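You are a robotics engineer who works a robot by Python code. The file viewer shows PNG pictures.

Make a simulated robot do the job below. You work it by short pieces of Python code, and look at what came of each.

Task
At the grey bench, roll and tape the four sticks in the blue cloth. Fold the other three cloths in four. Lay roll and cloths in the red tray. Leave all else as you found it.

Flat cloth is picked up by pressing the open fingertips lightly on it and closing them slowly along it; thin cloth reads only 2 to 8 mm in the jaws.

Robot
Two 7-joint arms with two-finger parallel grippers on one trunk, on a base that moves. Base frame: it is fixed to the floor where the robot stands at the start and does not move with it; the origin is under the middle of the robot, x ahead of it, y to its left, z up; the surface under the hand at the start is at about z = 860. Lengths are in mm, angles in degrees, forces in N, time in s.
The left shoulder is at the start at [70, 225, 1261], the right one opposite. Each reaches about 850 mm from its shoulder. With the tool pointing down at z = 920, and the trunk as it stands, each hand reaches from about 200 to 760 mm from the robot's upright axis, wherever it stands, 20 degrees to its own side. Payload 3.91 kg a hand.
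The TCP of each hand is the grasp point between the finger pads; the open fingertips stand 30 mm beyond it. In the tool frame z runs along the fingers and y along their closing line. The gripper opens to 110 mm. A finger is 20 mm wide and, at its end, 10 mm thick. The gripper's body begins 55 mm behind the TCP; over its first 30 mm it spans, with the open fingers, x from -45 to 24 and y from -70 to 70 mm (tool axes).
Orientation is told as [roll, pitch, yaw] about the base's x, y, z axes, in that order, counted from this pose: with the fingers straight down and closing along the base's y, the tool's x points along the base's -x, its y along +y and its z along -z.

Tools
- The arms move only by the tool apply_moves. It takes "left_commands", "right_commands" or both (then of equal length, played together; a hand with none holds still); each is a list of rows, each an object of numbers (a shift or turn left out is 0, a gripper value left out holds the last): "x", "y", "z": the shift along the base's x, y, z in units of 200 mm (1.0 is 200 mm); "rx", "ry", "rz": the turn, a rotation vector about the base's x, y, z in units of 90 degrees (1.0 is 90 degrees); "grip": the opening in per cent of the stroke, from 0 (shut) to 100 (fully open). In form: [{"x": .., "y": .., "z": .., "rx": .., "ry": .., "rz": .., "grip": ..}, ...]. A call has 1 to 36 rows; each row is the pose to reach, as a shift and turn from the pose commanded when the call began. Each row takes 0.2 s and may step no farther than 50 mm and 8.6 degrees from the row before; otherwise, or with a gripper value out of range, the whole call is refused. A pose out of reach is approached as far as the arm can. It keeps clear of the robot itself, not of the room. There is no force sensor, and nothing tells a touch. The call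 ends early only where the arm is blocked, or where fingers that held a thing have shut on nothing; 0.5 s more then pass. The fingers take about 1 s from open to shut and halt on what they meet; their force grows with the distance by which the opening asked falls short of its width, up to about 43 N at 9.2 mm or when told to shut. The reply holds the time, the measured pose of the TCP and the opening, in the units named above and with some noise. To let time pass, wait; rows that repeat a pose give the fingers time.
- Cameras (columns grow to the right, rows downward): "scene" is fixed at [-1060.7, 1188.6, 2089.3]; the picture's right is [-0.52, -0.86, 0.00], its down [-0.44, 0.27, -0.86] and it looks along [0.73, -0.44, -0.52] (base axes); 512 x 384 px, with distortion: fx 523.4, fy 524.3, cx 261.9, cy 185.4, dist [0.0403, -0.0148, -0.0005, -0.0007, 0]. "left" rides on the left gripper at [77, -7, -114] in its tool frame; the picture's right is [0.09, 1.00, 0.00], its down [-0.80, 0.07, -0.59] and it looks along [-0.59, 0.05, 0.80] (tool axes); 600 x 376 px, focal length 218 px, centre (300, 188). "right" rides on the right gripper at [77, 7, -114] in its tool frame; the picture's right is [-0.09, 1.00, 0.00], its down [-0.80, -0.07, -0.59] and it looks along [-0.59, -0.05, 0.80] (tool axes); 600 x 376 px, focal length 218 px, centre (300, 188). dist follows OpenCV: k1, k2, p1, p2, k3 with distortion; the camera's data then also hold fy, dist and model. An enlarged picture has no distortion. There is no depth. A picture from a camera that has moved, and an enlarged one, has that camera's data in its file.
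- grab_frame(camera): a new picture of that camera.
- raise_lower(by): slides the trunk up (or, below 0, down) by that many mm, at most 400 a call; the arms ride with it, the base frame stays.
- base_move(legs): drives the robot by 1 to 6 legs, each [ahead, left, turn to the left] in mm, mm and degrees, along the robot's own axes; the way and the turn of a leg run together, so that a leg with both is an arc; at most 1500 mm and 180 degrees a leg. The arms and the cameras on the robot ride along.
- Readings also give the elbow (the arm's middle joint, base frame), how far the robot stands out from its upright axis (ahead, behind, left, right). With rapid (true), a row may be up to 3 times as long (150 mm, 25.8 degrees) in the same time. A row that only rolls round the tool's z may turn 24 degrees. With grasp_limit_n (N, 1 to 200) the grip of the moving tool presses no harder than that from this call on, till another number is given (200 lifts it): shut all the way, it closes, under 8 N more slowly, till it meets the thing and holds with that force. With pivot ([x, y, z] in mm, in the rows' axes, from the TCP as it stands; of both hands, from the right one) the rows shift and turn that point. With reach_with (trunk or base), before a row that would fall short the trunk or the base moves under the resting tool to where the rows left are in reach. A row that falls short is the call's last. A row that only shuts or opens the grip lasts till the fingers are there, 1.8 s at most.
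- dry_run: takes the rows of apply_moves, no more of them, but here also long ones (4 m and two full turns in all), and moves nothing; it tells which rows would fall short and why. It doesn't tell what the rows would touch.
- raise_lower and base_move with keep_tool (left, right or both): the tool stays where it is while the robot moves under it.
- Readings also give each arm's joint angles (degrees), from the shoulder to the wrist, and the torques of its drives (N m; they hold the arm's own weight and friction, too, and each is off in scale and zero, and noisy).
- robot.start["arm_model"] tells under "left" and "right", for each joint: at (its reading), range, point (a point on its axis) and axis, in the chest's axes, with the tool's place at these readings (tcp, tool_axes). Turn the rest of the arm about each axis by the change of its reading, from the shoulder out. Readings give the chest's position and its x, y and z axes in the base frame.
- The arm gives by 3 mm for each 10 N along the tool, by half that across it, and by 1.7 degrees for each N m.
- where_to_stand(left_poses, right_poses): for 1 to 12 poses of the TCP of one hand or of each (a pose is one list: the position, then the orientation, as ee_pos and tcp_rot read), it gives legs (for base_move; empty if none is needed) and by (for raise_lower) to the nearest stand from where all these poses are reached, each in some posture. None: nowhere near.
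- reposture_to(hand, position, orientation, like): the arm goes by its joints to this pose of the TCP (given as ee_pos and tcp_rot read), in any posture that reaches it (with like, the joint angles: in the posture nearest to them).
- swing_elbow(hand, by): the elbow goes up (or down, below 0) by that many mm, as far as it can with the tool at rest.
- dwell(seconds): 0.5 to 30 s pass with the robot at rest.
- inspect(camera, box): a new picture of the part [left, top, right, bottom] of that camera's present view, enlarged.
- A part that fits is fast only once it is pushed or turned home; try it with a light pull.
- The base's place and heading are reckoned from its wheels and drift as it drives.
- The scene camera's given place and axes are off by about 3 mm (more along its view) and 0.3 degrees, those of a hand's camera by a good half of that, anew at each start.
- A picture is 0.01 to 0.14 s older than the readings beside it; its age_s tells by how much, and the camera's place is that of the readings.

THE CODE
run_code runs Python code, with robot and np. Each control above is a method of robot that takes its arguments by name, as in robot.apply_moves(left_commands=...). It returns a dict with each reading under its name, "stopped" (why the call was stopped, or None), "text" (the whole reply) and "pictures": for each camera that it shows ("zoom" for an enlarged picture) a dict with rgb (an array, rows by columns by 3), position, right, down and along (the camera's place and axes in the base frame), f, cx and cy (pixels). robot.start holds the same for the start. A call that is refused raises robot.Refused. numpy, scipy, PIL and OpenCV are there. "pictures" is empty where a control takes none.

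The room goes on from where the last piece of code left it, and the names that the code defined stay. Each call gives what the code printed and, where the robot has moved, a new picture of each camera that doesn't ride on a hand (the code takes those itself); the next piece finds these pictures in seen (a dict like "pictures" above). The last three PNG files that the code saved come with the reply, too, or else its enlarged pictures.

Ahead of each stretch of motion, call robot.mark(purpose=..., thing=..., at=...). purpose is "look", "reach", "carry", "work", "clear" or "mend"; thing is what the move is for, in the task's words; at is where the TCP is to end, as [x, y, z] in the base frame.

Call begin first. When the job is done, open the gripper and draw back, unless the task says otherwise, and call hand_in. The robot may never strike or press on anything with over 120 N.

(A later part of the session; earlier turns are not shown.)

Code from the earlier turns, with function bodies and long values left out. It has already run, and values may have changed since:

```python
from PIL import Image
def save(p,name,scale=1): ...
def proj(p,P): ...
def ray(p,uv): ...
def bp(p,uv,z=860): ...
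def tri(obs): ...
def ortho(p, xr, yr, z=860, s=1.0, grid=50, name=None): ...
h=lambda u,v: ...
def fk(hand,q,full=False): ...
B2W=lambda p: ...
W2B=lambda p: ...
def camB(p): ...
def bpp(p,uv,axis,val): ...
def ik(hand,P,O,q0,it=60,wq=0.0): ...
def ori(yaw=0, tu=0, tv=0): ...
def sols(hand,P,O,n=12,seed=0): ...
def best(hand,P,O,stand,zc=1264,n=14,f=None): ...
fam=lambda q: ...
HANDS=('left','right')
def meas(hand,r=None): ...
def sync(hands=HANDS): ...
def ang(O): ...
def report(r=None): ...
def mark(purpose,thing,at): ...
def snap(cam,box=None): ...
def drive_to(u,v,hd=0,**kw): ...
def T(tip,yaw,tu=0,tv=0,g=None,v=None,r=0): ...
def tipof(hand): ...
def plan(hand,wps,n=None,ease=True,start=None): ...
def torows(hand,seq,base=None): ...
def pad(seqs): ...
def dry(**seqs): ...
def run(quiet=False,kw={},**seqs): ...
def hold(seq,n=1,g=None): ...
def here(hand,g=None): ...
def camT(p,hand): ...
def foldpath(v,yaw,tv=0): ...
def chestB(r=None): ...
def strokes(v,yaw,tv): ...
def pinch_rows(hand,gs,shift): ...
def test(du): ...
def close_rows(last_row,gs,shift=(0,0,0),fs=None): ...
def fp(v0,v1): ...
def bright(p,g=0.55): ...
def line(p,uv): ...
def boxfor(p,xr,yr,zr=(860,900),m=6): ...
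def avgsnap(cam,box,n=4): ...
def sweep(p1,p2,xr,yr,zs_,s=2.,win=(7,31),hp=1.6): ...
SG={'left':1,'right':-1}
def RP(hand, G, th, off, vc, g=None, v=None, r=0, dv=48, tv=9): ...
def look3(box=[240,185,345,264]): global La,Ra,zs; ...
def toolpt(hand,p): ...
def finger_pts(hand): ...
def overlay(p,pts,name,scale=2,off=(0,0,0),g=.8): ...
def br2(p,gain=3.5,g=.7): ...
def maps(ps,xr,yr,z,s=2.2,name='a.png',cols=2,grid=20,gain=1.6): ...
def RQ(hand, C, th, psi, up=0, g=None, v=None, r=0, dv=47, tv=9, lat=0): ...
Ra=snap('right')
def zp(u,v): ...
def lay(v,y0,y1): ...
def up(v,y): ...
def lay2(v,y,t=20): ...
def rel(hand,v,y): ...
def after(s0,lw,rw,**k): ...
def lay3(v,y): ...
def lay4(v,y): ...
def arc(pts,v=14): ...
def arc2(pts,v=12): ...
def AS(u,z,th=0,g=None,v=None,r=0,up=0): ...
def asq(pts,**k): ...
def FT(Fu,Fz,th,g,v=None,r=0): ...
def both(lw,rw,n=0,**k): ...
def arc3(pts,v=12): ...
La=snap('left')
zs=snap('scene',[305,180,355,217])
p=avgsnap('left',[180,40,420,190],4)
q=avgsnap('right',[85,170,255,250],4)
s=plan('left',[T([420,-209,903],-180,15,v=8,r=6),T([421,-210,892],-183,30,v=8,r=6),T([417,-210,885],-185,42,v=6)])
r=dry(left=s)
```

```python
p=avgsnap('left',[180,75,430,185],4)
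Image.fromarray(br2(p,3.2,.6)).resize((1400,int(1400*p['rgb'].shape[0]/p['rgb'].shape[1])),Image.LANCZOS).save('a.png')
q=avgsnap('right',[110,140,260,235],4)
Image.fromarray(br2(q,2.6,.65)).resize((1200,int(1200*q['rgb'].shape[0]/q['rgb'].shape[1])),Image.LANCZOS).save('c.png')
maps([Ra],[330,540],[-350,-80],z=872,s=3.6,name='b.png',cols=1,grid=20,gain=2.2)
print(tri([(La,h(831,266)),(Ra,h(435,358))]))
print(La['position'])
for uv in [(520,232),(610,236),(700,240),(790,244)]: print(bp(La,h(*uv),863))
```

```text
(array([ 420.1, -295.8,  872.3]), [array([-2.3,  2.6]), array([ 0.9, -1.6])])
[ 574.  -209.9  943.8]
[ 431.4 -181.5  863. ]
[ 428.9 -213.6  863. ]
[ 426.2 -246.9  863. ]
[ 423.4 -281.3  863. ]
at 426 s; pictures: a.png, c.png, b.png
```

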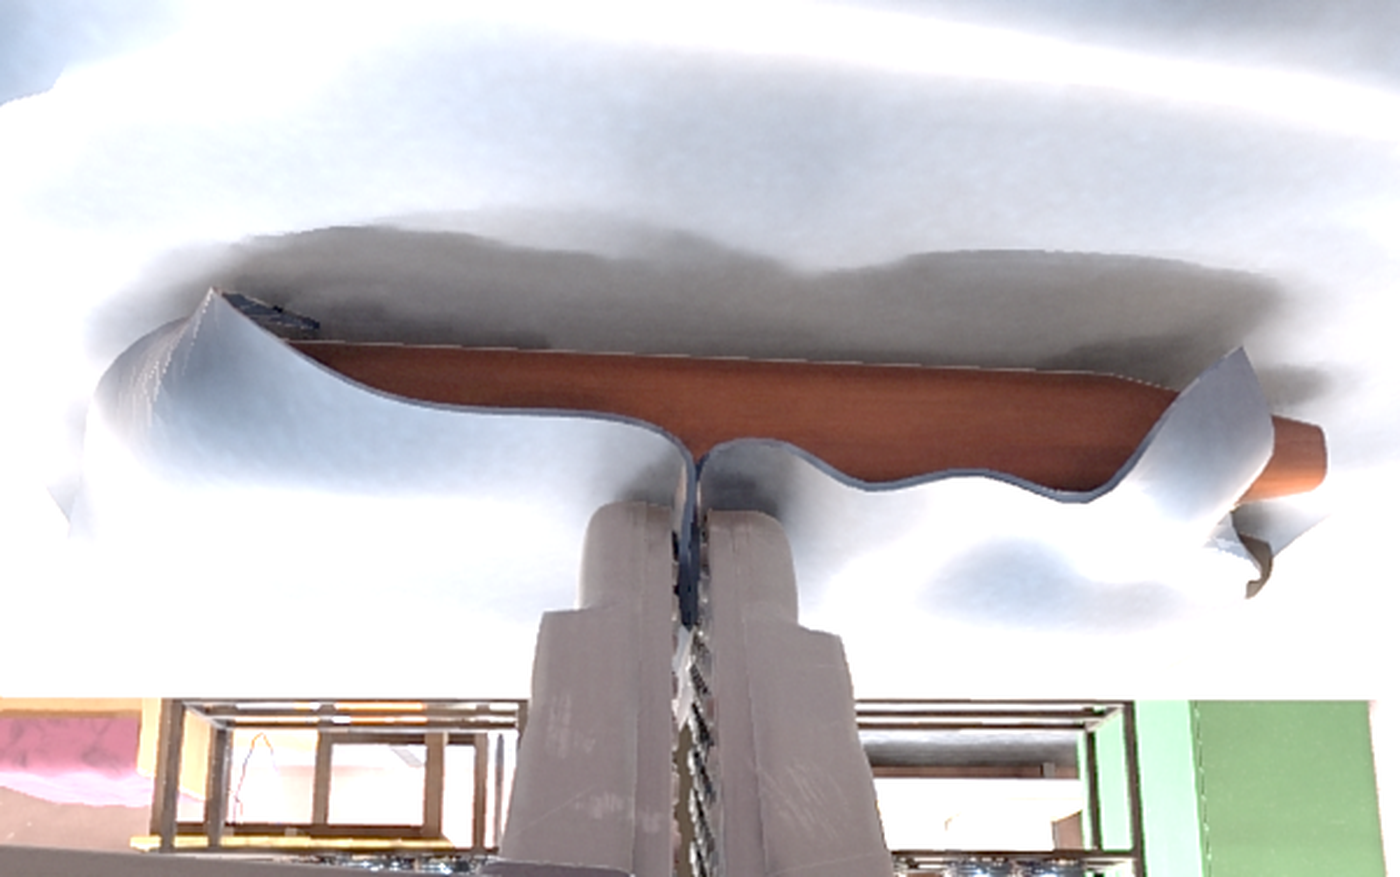

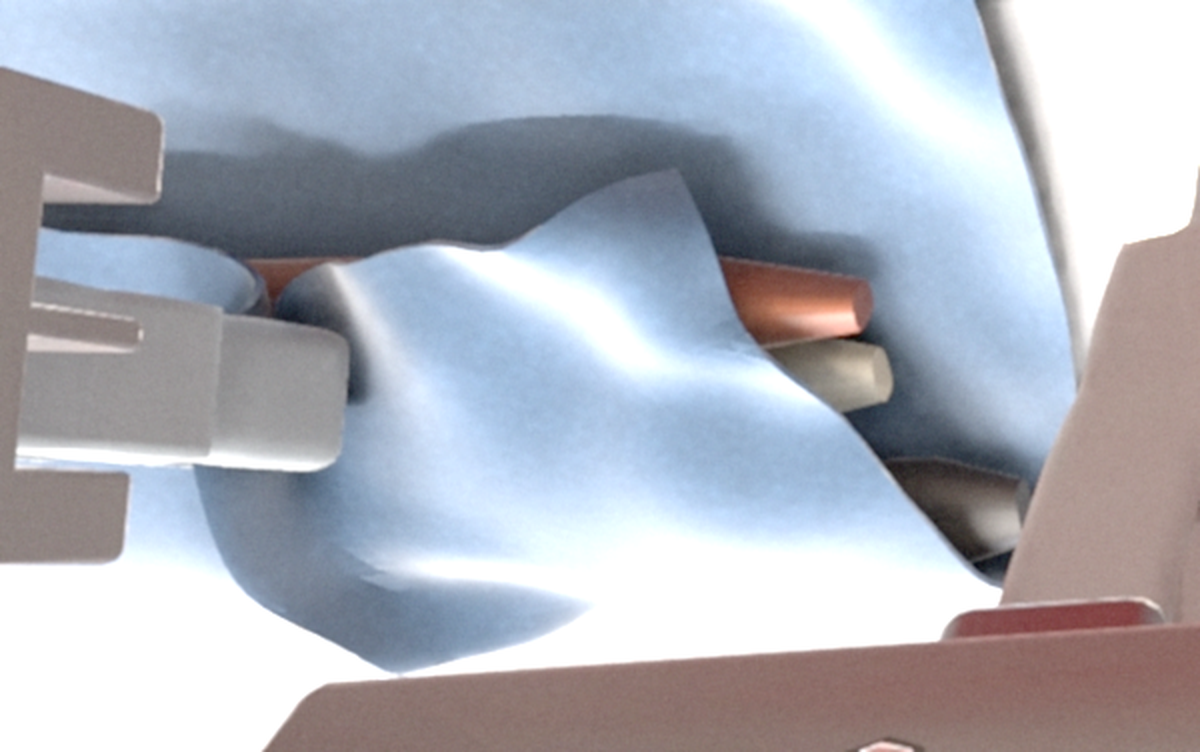

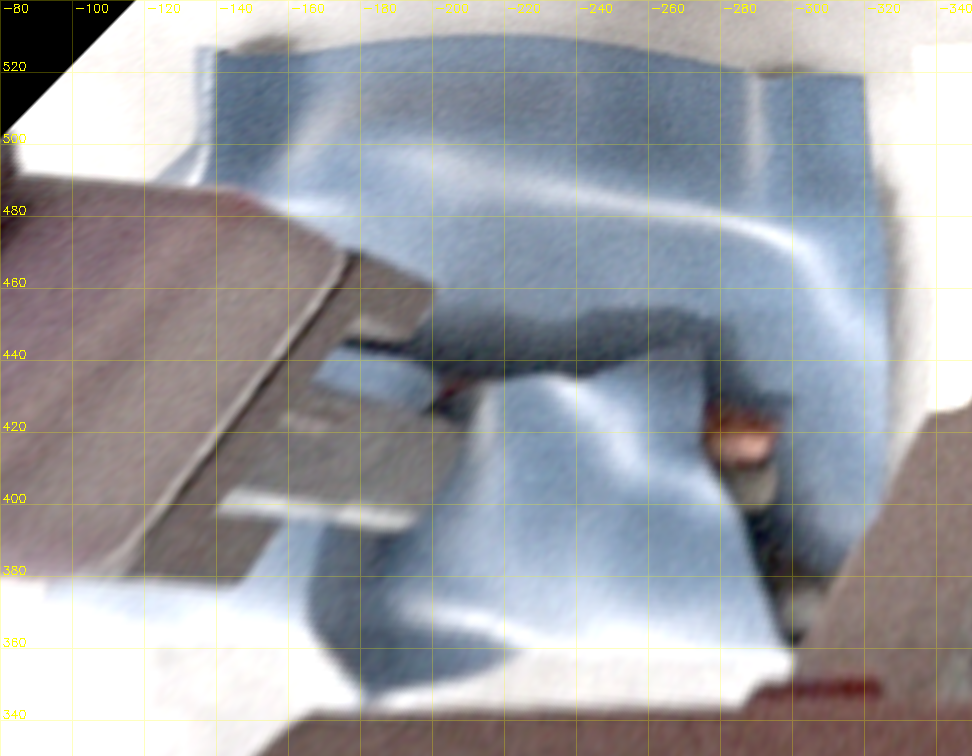

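```python
z2=avgsnap('scene',[303,194,325,212],8)
print(z2['rgb'].shape)
Image.fromarray(br2(z2,1.8,.6)).resize((1100,900),Image.LANCZOS).save('a.png')
sc=lambda p,u,v,W=1024,H=768:((u+.5)*p['rgb'].shape[1]/W-.5,(v+.5)*p['rgb'].shape[0]/H-.5)
for nm,uv in dict(yel=(297,575),red=(215,522)).items():
    for v in (-130,-140,-150): print(nm,bpp(zs,sc(zs,*uv),1,v))
for uv in [(340,668),(480,580),(660,440),(815,290)]: print([bp(zs,sc(zs,*uv),z) for z in (862,868)])
print(bp(Ra,h(470,411),872),bp(Ra,h(440,376),870),bp(Ra,h(435,358),872))
```

```text
(384, 512, 3)
yel [ 395.1 -130.   873.9]
yel [ 400.4 -140.   866.5]
yel [ 405.8 -150.   859.1]
red [ 417.  -130.   880.1]
red [ 422.5 -140.   872.8]
red [ 427.9 -150.   865.4]
[array([ 376.5, -118.3,  862. ]), array([ 372.3, -110.3,  868. ])]
[array([ 368.2, -168.2,  862. ]), array([ 364., -160.,  868.])]
[array([ 362.8, -244.9,  862. ]), array([ 358.6, -236.3,  868. ])]
[array([ 364.1, -325.9,  862. ]), array([ 360. , -316.8,  868. ])]
[ 372.6 -304.   872. ] [ 402.2 -291.6  870. ] [ 417.6 -293.8  872. ]
at 426 s; pictures: a.png
```

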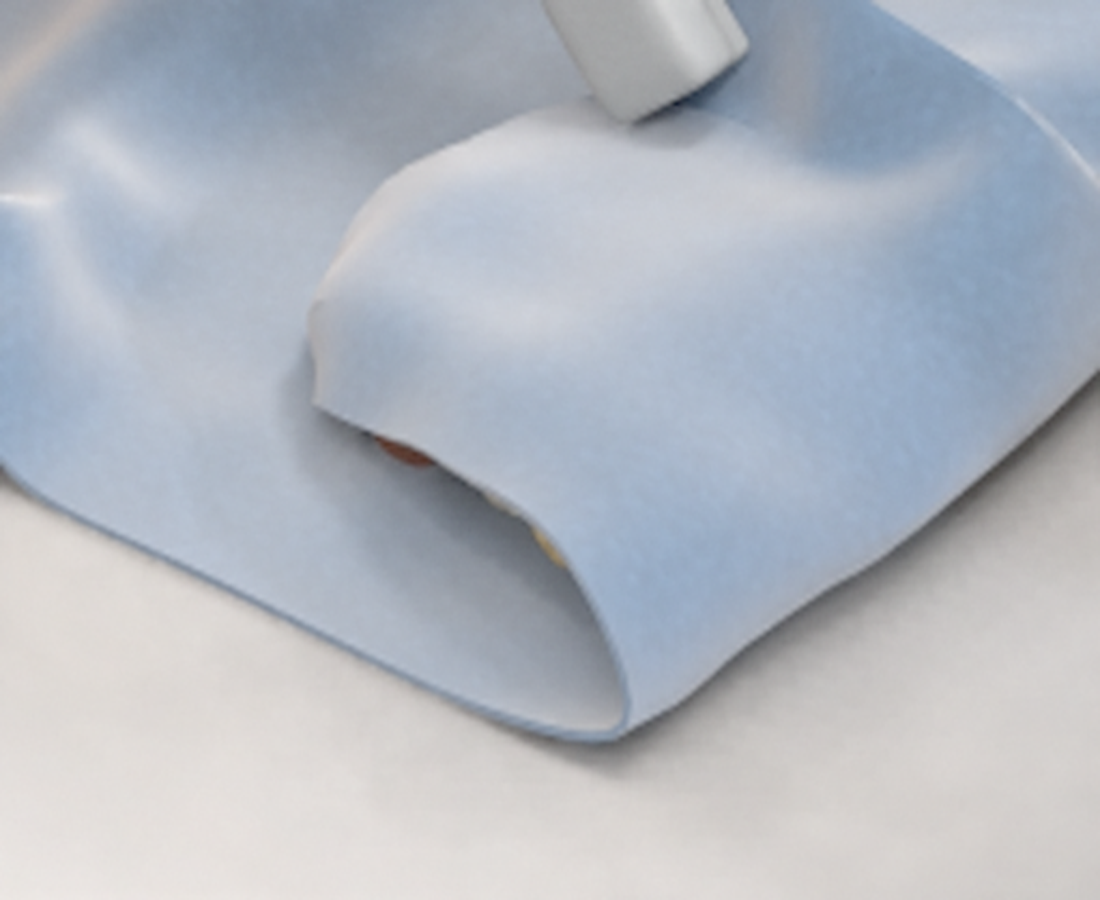

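```python
mark('clear','near flap of the blue cloth',[480,-165,975])
s=plan('left',[T([419.2,-210,887.2],-185,42,v=6)])
s=s+close_rows(s[-1],[13,22,31,40,49,58,66,72])[:-1]
s=s+plan('left',[T([432,-208,905],-185,38,g=72,v=14,r=12),T([478,-165,945],-180,0,g=60,v=30)],start=s[-1])
r=dry(left=s)
if 'every row' in r['text']:
    run(left=s)
    look3([285,160,355,213])
```

```text
17 rows: every row is in reach
t 431.2 stopped None
left [ 479.4 -164.2  974.9] [179.8   0.1   0.2] err [ 1.4  0.8 -0.1] w 59.4 q [  98.   18. -118.  102.  -63.    2.   -7.]
right [ 485.1 -404.3  985. ] [-179.9    0.    -0.1] err [0.1 0.7 0. ] w 29.2 q [ 106.   41. -127.  111.  -61.    2.  -24.]
stand [  58.  -215.5] -0.1 chest z 1335.0
at 431 s; pictures: scene, a.png, b.png, c.png
```

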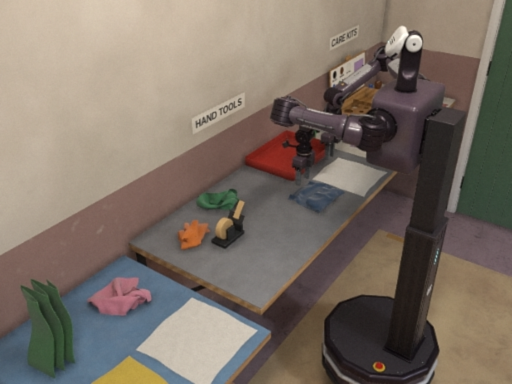

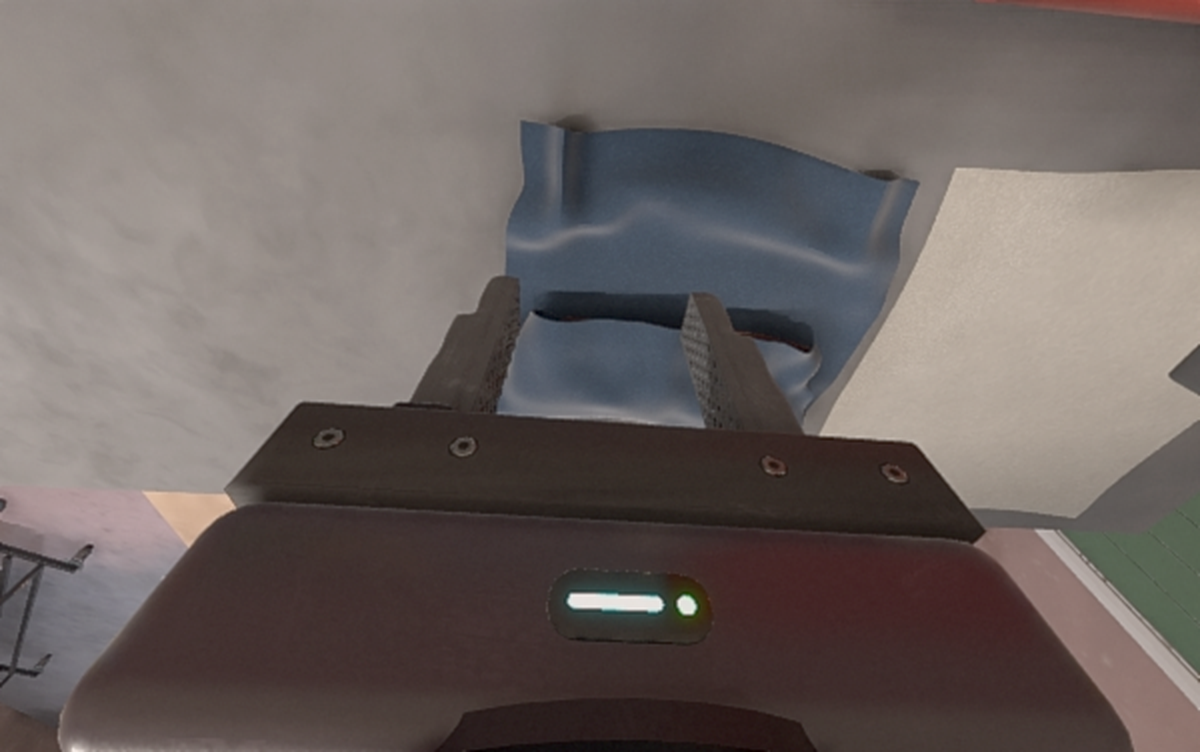

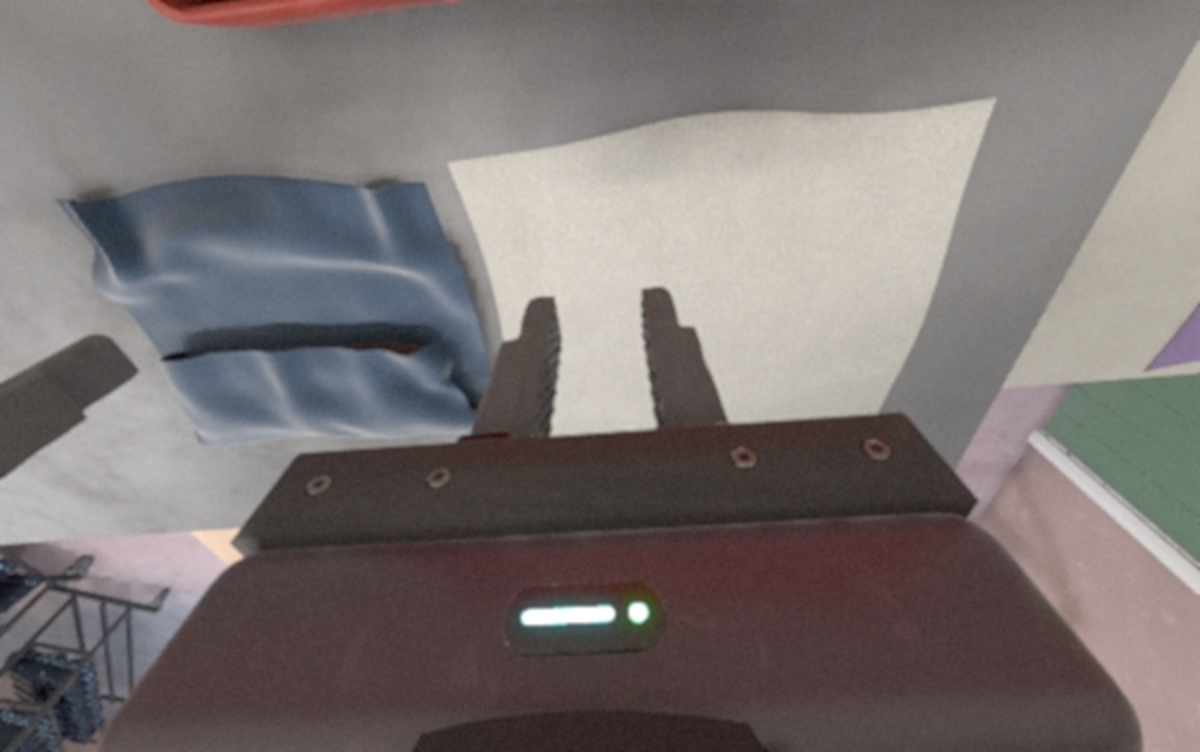

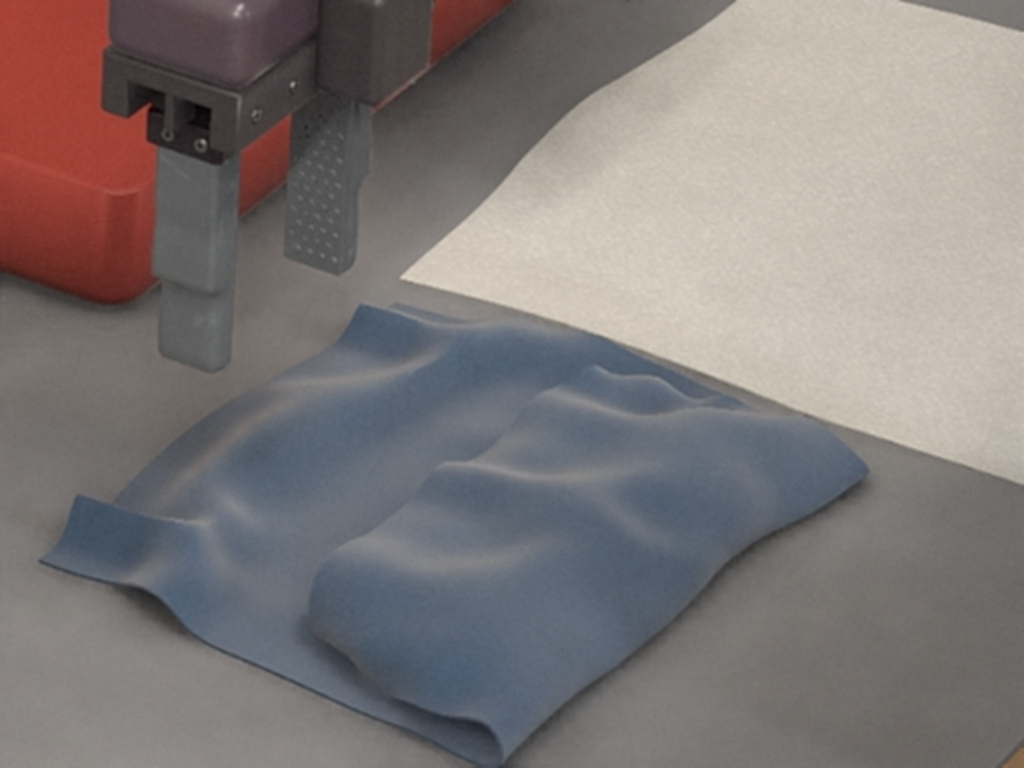

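```python
maps([La,Ra],[340,560],[-350,-90],z=866,s=2.7,name='a.png',cols=2,grid=20,gain=2.0)
p=avgsnap('left',[240,50,480,200],4)
Image.fromarray(br2(p,2.0,.65)).resize((1280,800),Image.LANCZOS).save('b.png')
for nm,a,b,c in [('Lridge',(563,127),(76,207),(77,496)),('Rridge',(898,178),(365,189),(361,306)),('Lcorner',(521,121),(57,200),(40,562)),('Rcorner',(919,182),(424,183),(395,304))]:
    print(nm,tri([(La,h(*a)),(Ra,h(*b)),(zs,sc(zs,*c))]))
print(bp(La,h(660,127),862),bp(La,h(955,168),861),bp(Ra,h(448,163),861))
```

```text
Lridge (array([ 525.9, -145.8,  875.8]), [array([1.3, 4.5]), array([-2.7, -2.7]), array([-1.8,  1. ])])
Rridge (array([ 518.5, -295.9,  875.7]), [array([-4.1,  3.7]), array([3.8, 0.3]), array([-6.8, -3.8])])
Lcorner (array([ 526.2, -125.5,  863.6]), [array([0.6, 2.8]), array([-0.3, -1. ]), array([-2.5, -0.2])])
Rcorner (array([ 516.8, -317.9,  863.3]), [array([-0.5,  2.5]), array([1.3, 0. ]), array([-4.6,  0.2])])
[ 531.2 -187.8  862. ] [ 526.2 -333.   861. ] [ 524.6 -330.7  861. ]
at 431 s; pictures: a.png, b.png
```

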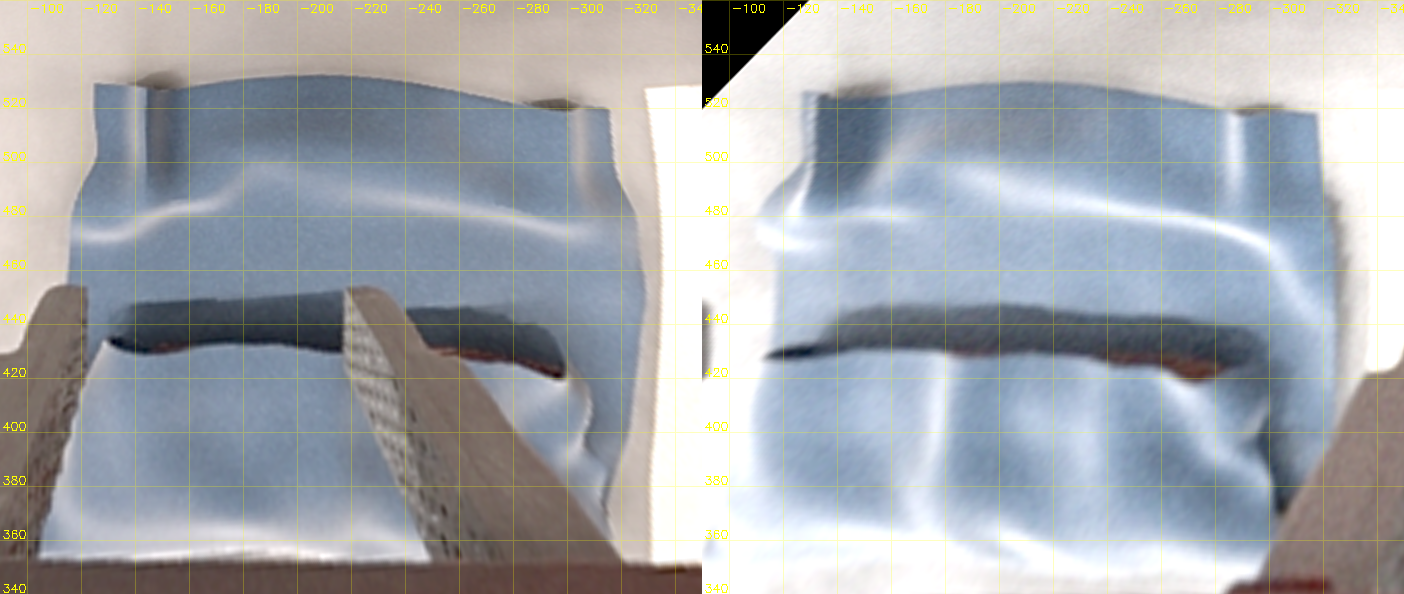

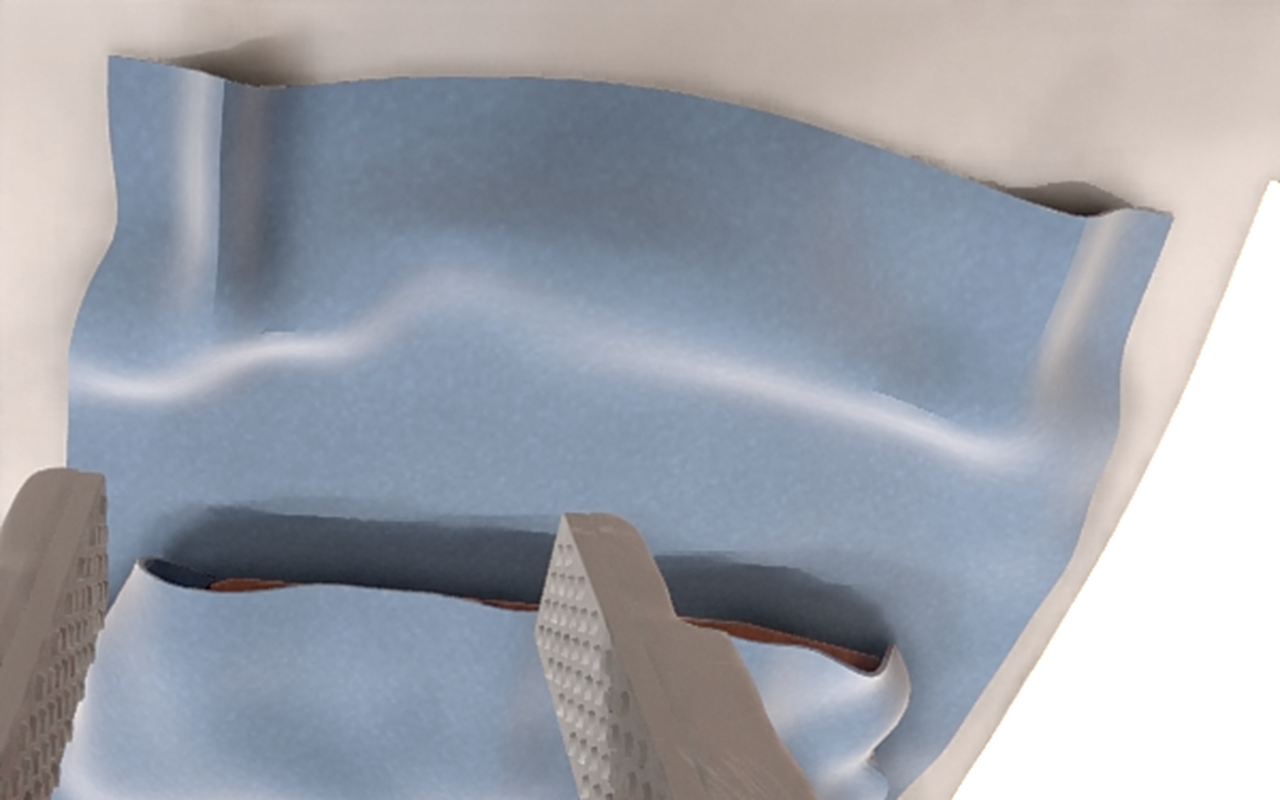

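```python
def tst(du,tu0,tu1):
    pts=[(510,866,tu0),(480,905,tu0*.6),(445,920,(tu0+tu1)/2),(402,902,tu1)]
    s=both([T([u+4+du,-156,z],-183,t,g=0) for u,z,t in pts],[T([u-4+du,-284,z],177,t,g=0) for u,z,t in pts])
    r=robot.dry_run(**{k+'_commands':torows(k,v) for k,v in s.items()})
    print(du,tu0,tu1,len(s['left']),r['text'][:260])
for du in (0,50,90,130):
    for t1 in (-20,-30,-45): tst(du,32,t1)
```

```text
0 32 -20 12 right hand would fall short: row 5 (row 5: the arm would meet the other arm; short by 19.0 mm and 2.0 degrees; another posture of the arm reaches the last pose; with reach_with the robot looks for a place from which the rows are in reach)
0 32 -30 13 left hand would fall short: row 13 (row 13: the arm would meet the other arm; short by 11.0 mm and 5.0 degrees; another posture of the arm reaches the last pose; with reach_with the robot looks for a place from which the rows are in reach)
right hand would fal
0 32 -45 15 left hand would fall short: row 13, 14, 15 (row 13: the arm would meet the other arm; short by 12.0 mm and 7.0 degrees; another posture of the arm reaches the last pose; with reach_with the robot looks for a place from which the rows are in reach)
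right hand w
50 32 -20 12 left hand would fall short: row 4, 5, 6 (row 4: joint 3 at its end (1 is at the shoulder); short by 4.0 mm and 1.0 degrees; another posture of the arm reaches the last pose; with reach_with the robot looks for a place from which the rows are in reach)
right ha
50 32 -30 13 left hand would fall short: row 4, 5 (row 4: joint 3 at its end (1 is at the shoulder); short by 7.0 mm and 2.0 degrees; another posture of the arm reaches the last pose; with reach_with the robot looks for a place from which the rows are in reach)
right hand 
50 32 -45 15 left hand would fall short: row 4, 5, 6, 14 (row 4: joint 3 at its end (1 is at the shoulder); short by 7.0 mm and 2.0 degrees; another posture of the arm reaches the last pose; with reach_with the robot looks for a place from which the rows are in reach)
righ
90 32 -20 12 left hand would fall short: row 4, 5, 6, 7 (row 4: joint 3 at its end (1 is at the shoulder); short by 21.0 mm and 4.0 degrees; another posture of the arm reaches the last pose; with reach_with the robot looks for a place from which the rows are in reach)
righ
90 32 -30 14 left hand would fall short: row 4, 5, 6, 7 (row 4: joint 3 at its end (1 is at the shoulder); short by 14.0 mm and 3.0 degrees; another posture of the arm reaches the last pose; with reach_with the robot looks for a place from which the rows are in reach)
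righ
90 32 -45 16 left hand would fall short: row 4, 5, 6 (row 4: joint 3 at its end (1 is at the shoulder); short by 15.0 mm and 3.0 degrees; another posture of the arm reaches the last pose; with reach_with the robot looks for a place from which the rows are in reach)
right h
130 32 -20 13 left hand would fall short: row 4, 5, 6, 7 (row 4: joint 3 at its end (1 is at the shoulder); short by 18.0 mm and 3.0 degrees; another posture of the arm reaches the last pose; with reach_with the robot looks for a place from which the rows are in reach)
righ
130 32 -30 14 left hand would fall short: row 4, 5, 6, 7 (row 4: joint 3 at its end (1 is at the shoulder); short by 21.0 mm and 3.0 degrees; another posture of the arm reaches the last pose; with reach_with the robot looks for a place from which the rows are in reach)
righ
130 32 -45 16 left hand would fall short: row 4, 5, 6, 7 (row 4: joint 3 at its end (1 is at the shoulder); short by 21.0 mm and 3.0 degrees; another posture of the arm reaches the last pose; with reach_with the robot looks for a place from which the rows are in reach)
righ
at 431 s; pictures: scene
```

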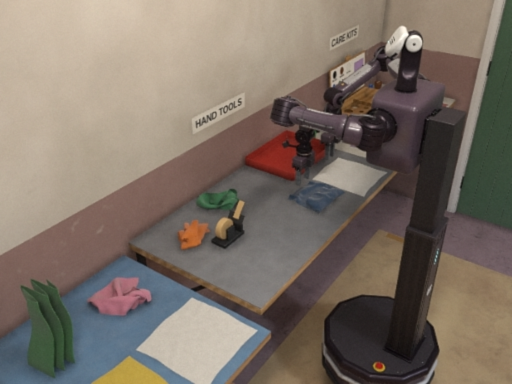

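```python
def tst(du,tu0,tu1,tv=5):
    pts=[(510,866,tu0),(480,905,tu0*.6),(445,920,(tu0+tu1)/2),(402,902,tu1)]
    s=both([T([u+4+du,-156,z],-183,t,tv*(i>0),g=0) for i,(u,z,t) in enumerate(pts)],[T([u-4+du,-284,z],177,t,-tv*(i>0),g=0) for i,(u,z,t) in enumerate(pts)])
    r=robot.dry_run(**{k+'_commands':torows(k,v) for k,v in s.items()})
    print(du,tu0,tu1,len(s['left']),[x[:130] for x in r['text'].split('\n')][:2])
for du,t0,t1 in [(0,25,-25),(0,25,-35),(0,30,-30),(0,20,-45),(40,20,-35),(40,20,-45),(80,15,-45),(80,12,-55)]: tst(du,t0,t1)
```

```text
0 25 -25 11 ['every row is in reach']
0 25 -35 13 ['every row is in reach']
0 30 -30 13 ['every row is in reach']
0 20 -45 13 ['every row is in reach']
40 20 -35 12 ['every row is in reach']
40 20 -45 14 ['every row is in reach']
80 15 -45 14 ['every row is in reach']
80 12 -55 15 ['every row is in reach']
at 431 s; pictures: scene
```

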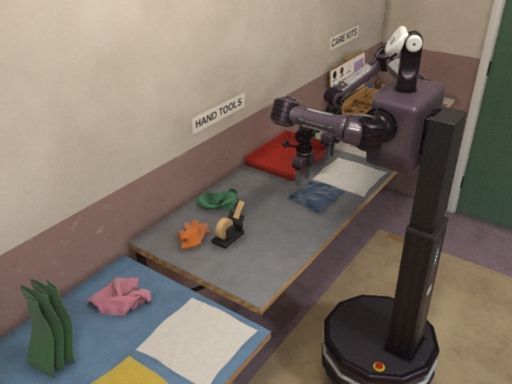

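```python
mark('reach','far hem of the blue cloth',[519,-146,891])
s=both([T([512,-146,895],-183,25,g=40,v=26,r=10),T([507,-146,864.3],-183,25,g=40,v=10)],[T([505,-294,897],177,25,g=40,v=34,r=10),T([500,-294,864.3],177,25,g=40,v=10)])
r=dry(**s)
if 'every row' in r['text']:
    run(**s)
    look3([280,165,345,214])
```

```text
8 rows: every row is in reach
t 433.8 stopped None
left [ 521.2 -144.6  892.7] [177.2  25.    0. ] err [1.6 1.4 1.2] w 38.2 q [  81.    2. -123.   52.  -74.   32.  -42.]
right [ 513.4 -293.   892.9] [177.1  25.   -0. ] err [0.7 1.  1.4] w 39.1 q [  85.    4. -128.   59.  -68.   35.  -32.]
stand [  58.1 -215.5] -0.1 chest z 1336.8
at 434 s; pictures: scene, a.png, b.png, c.png
```

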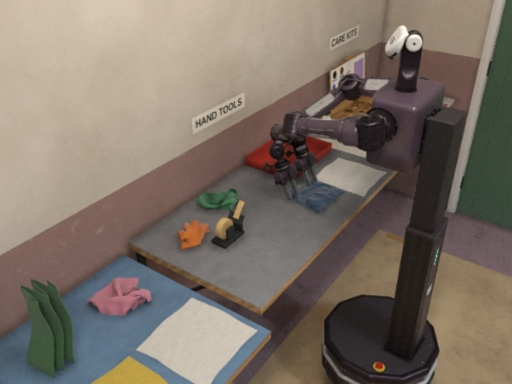

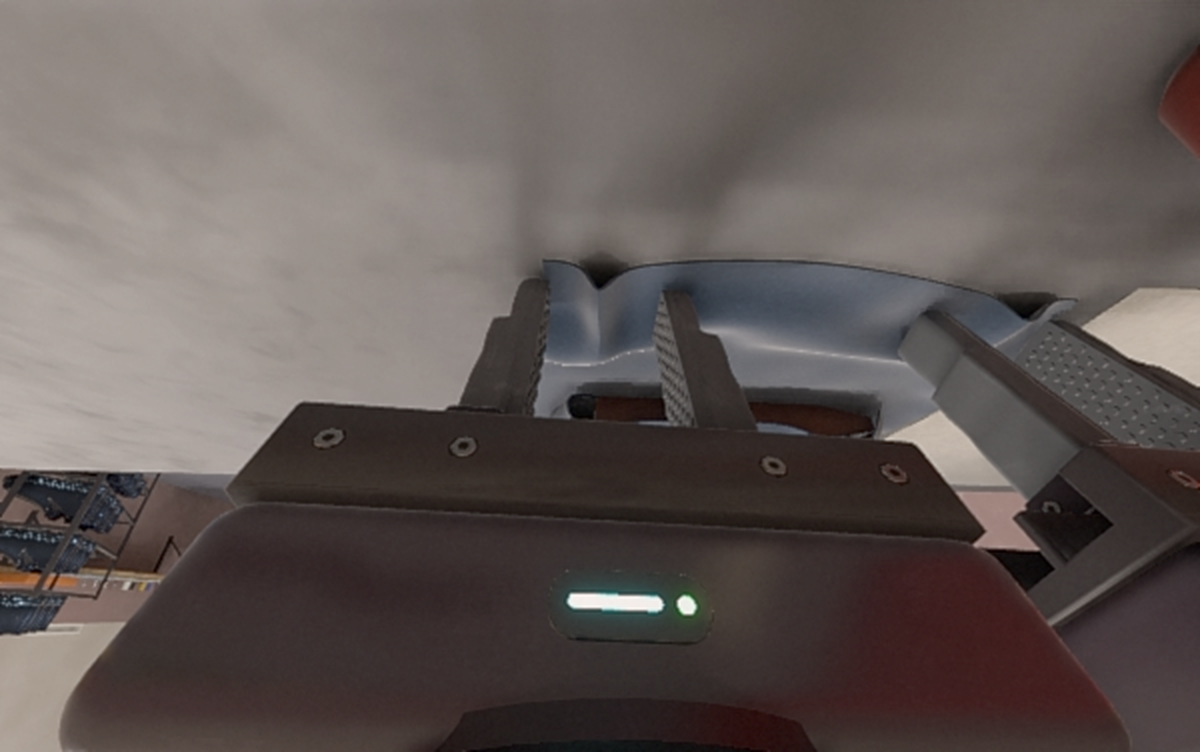

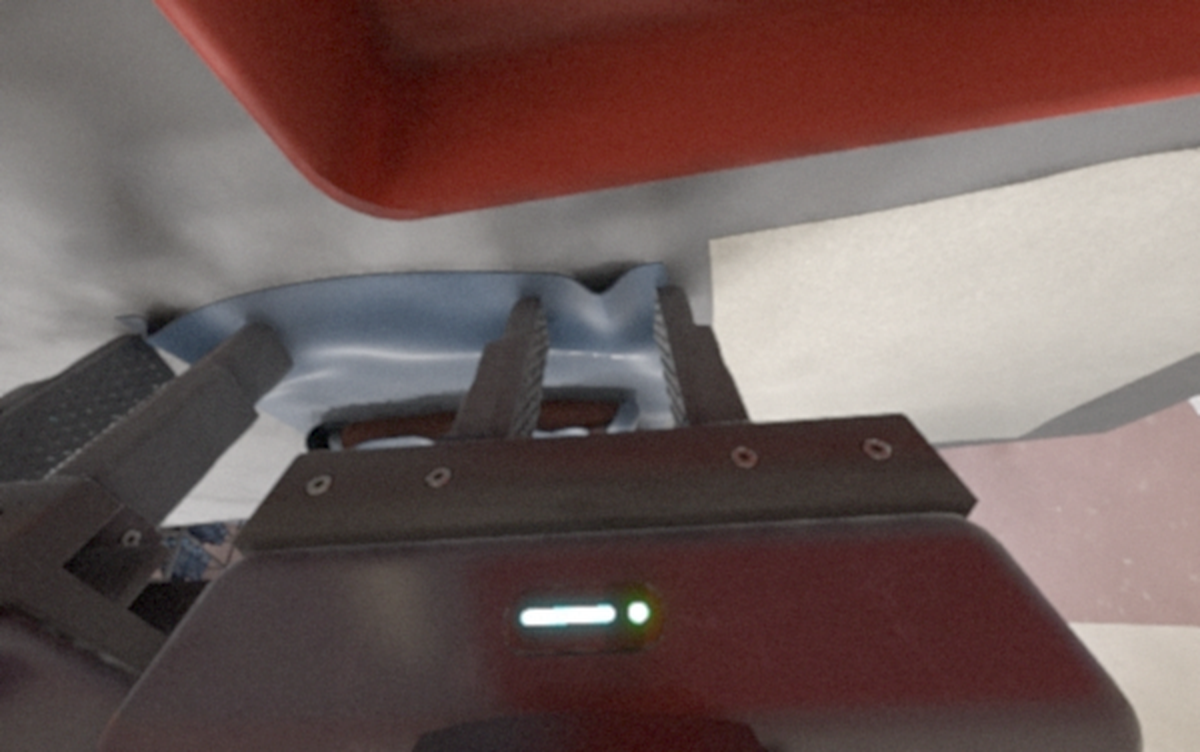

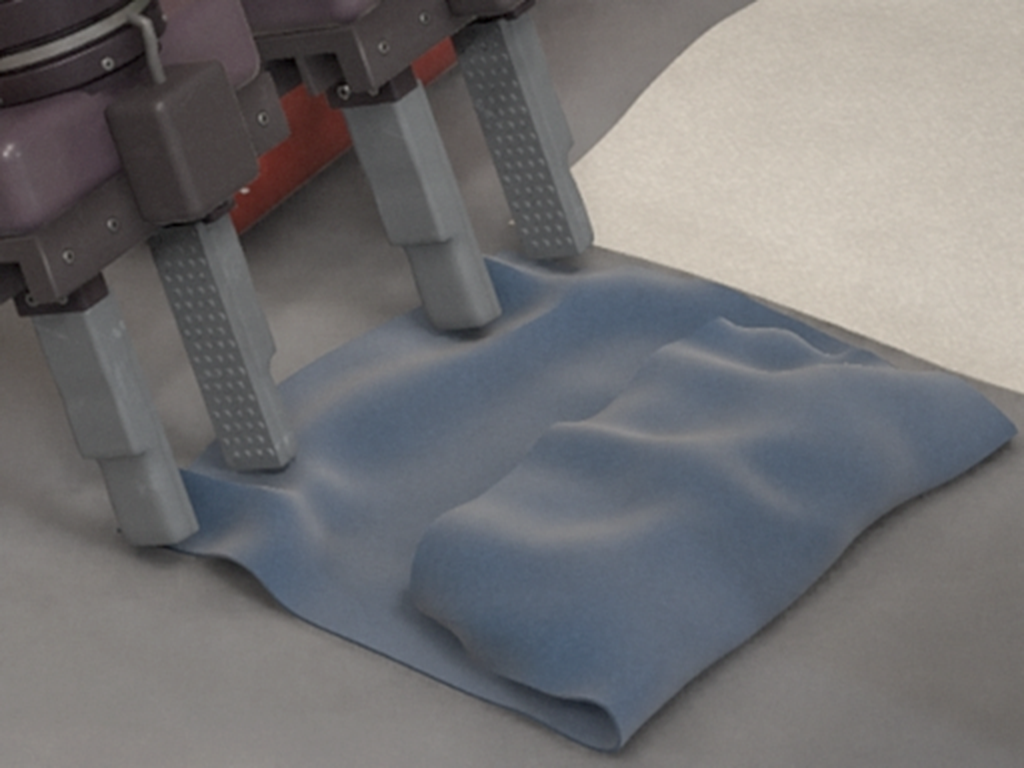

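```python
s={k:close_rows(here(k)[0],[33,26,19,13,0],shift=(0,-8*SG[k],0.5),fs=[.2,.4,.6,.8,1,1]) for k in HANDS}
print(SG)
run(**s)
look3([280,165,345,214])
```

```text
{'left': 1, 'right': -1}
t 436.4 stopped None
left [ 521.4 -153.1  892.7] [177.1  24.9   0.3] err [1.7 0.9 0.7] w 2.9 q [  77.    2. -113.   47.  -81.   24.  -48.]
right [ 513.1 -284.5  892.8] [177.1  25.    0. ] err [0.4 1.5 0.8] w 7.9 q [  87.    2. -132.   61.  -63.   39.  -27.]
stand [  58.  -215.5] -0.1 chest z 1335.9
at 437 s; pictures: scene, a.png, b.png, c.png
```

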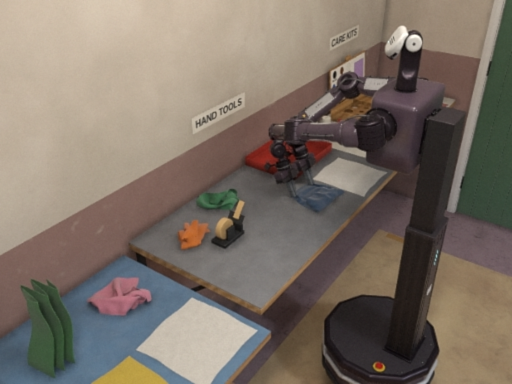

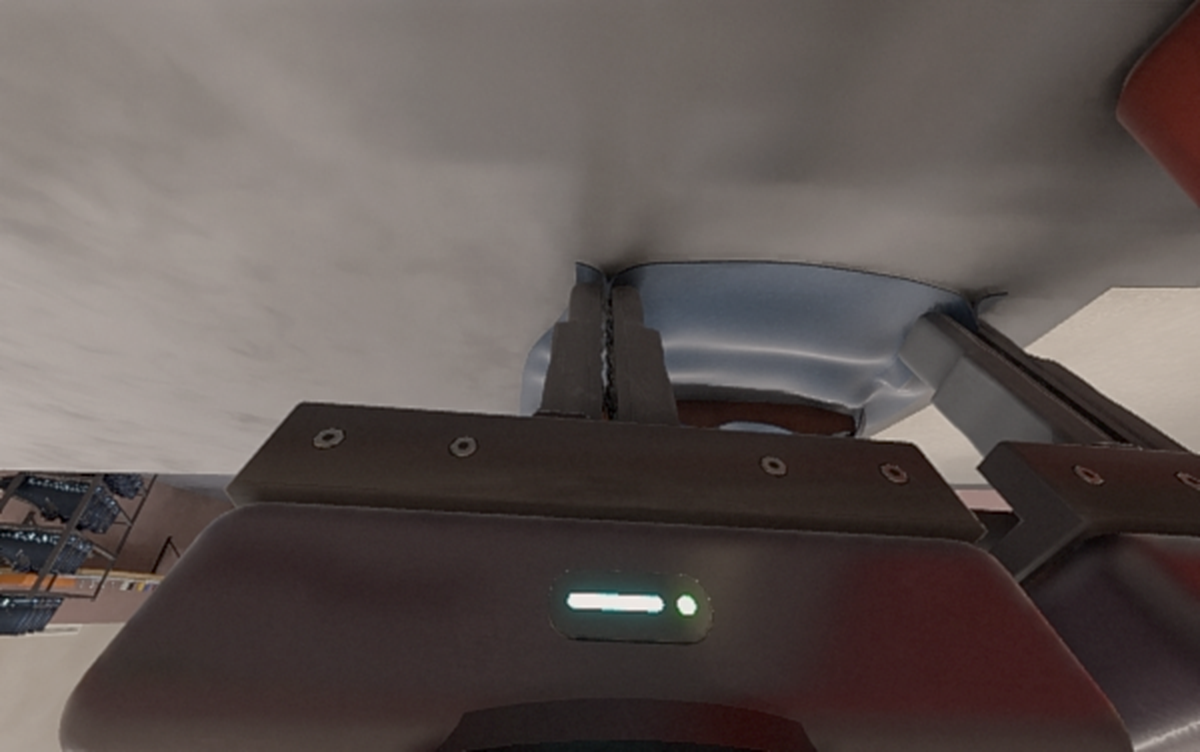

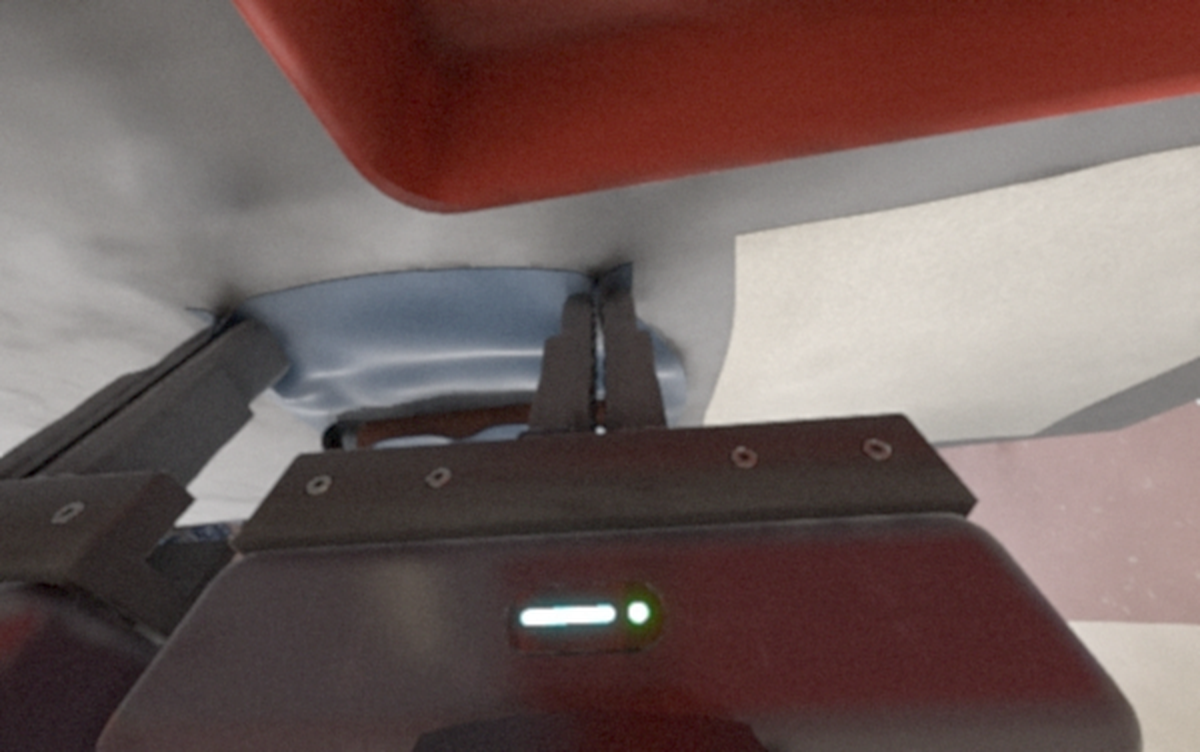

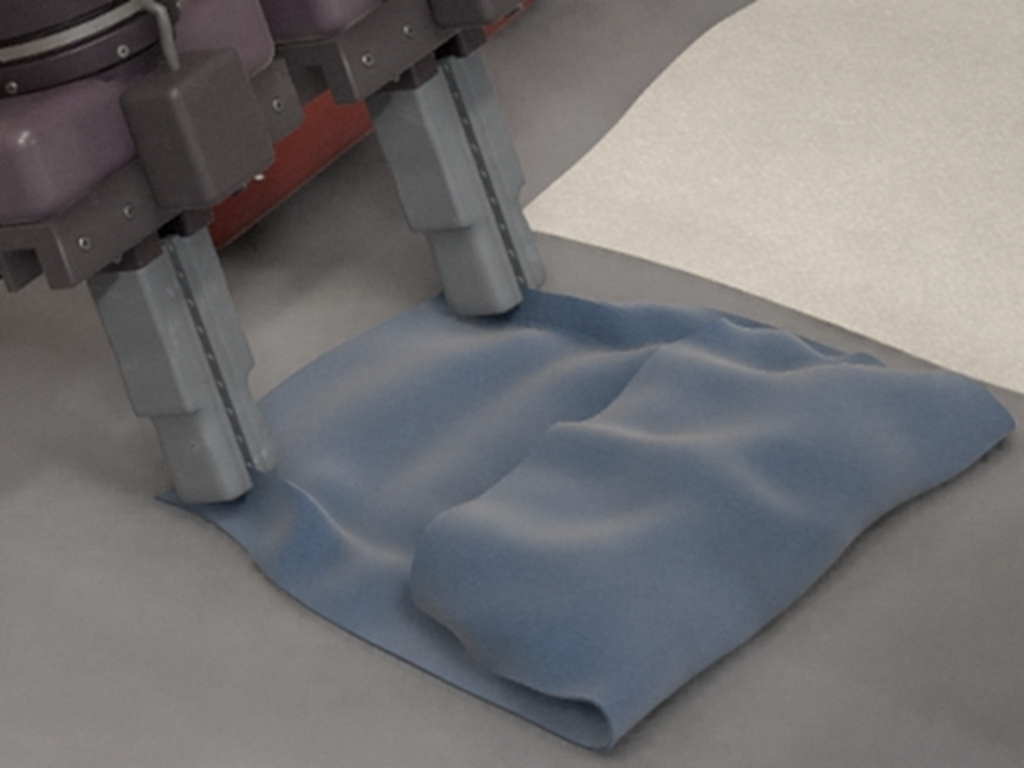

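```python
mark('work','far flap of the blue cloth over the sticks',[402,-152,941])
def arc4(pts,v=12,vl=-154,vr=-286): return both([T([u+4,vl,z],-183,t,tv,v=v,r=8) for u,z,t,tv in pts],[T([u-4,vr,z],177,t,-tv,v=v,r=8) for u,z,t,tv in pts])
s=arc4([(501,878,14,1),(491,897,-3,3),(467,922,-30,5),(443,929,-42,5),(420,921,-45,5)])
r=dry(**s)
if 'every row' in r['text']:
    run(**s)
    look3([298,172,358,217])
```

```text
13 rows: every row is in reach
t 440.6 stopped None
left [ 403.7 -150.2  941.9] [177.  -44.9   5. ] err [ 0.9  1.2 -0.2] w 2.5 q [  68.   26. -116.  124.  -68.  -81.   -1.]
right [ 395.1 -287.9  942.1] [177.2 -45.   -5. ] err [ 0.2  0.7 -0. ] w 2.5 q [  68.   24. -116.  125.  -82.  -82.   20.]
stand [  58.  -215.5] -0.1 chest z 1336.1
at 441 s; pictures: scene, a.png, b.png, c.png
```

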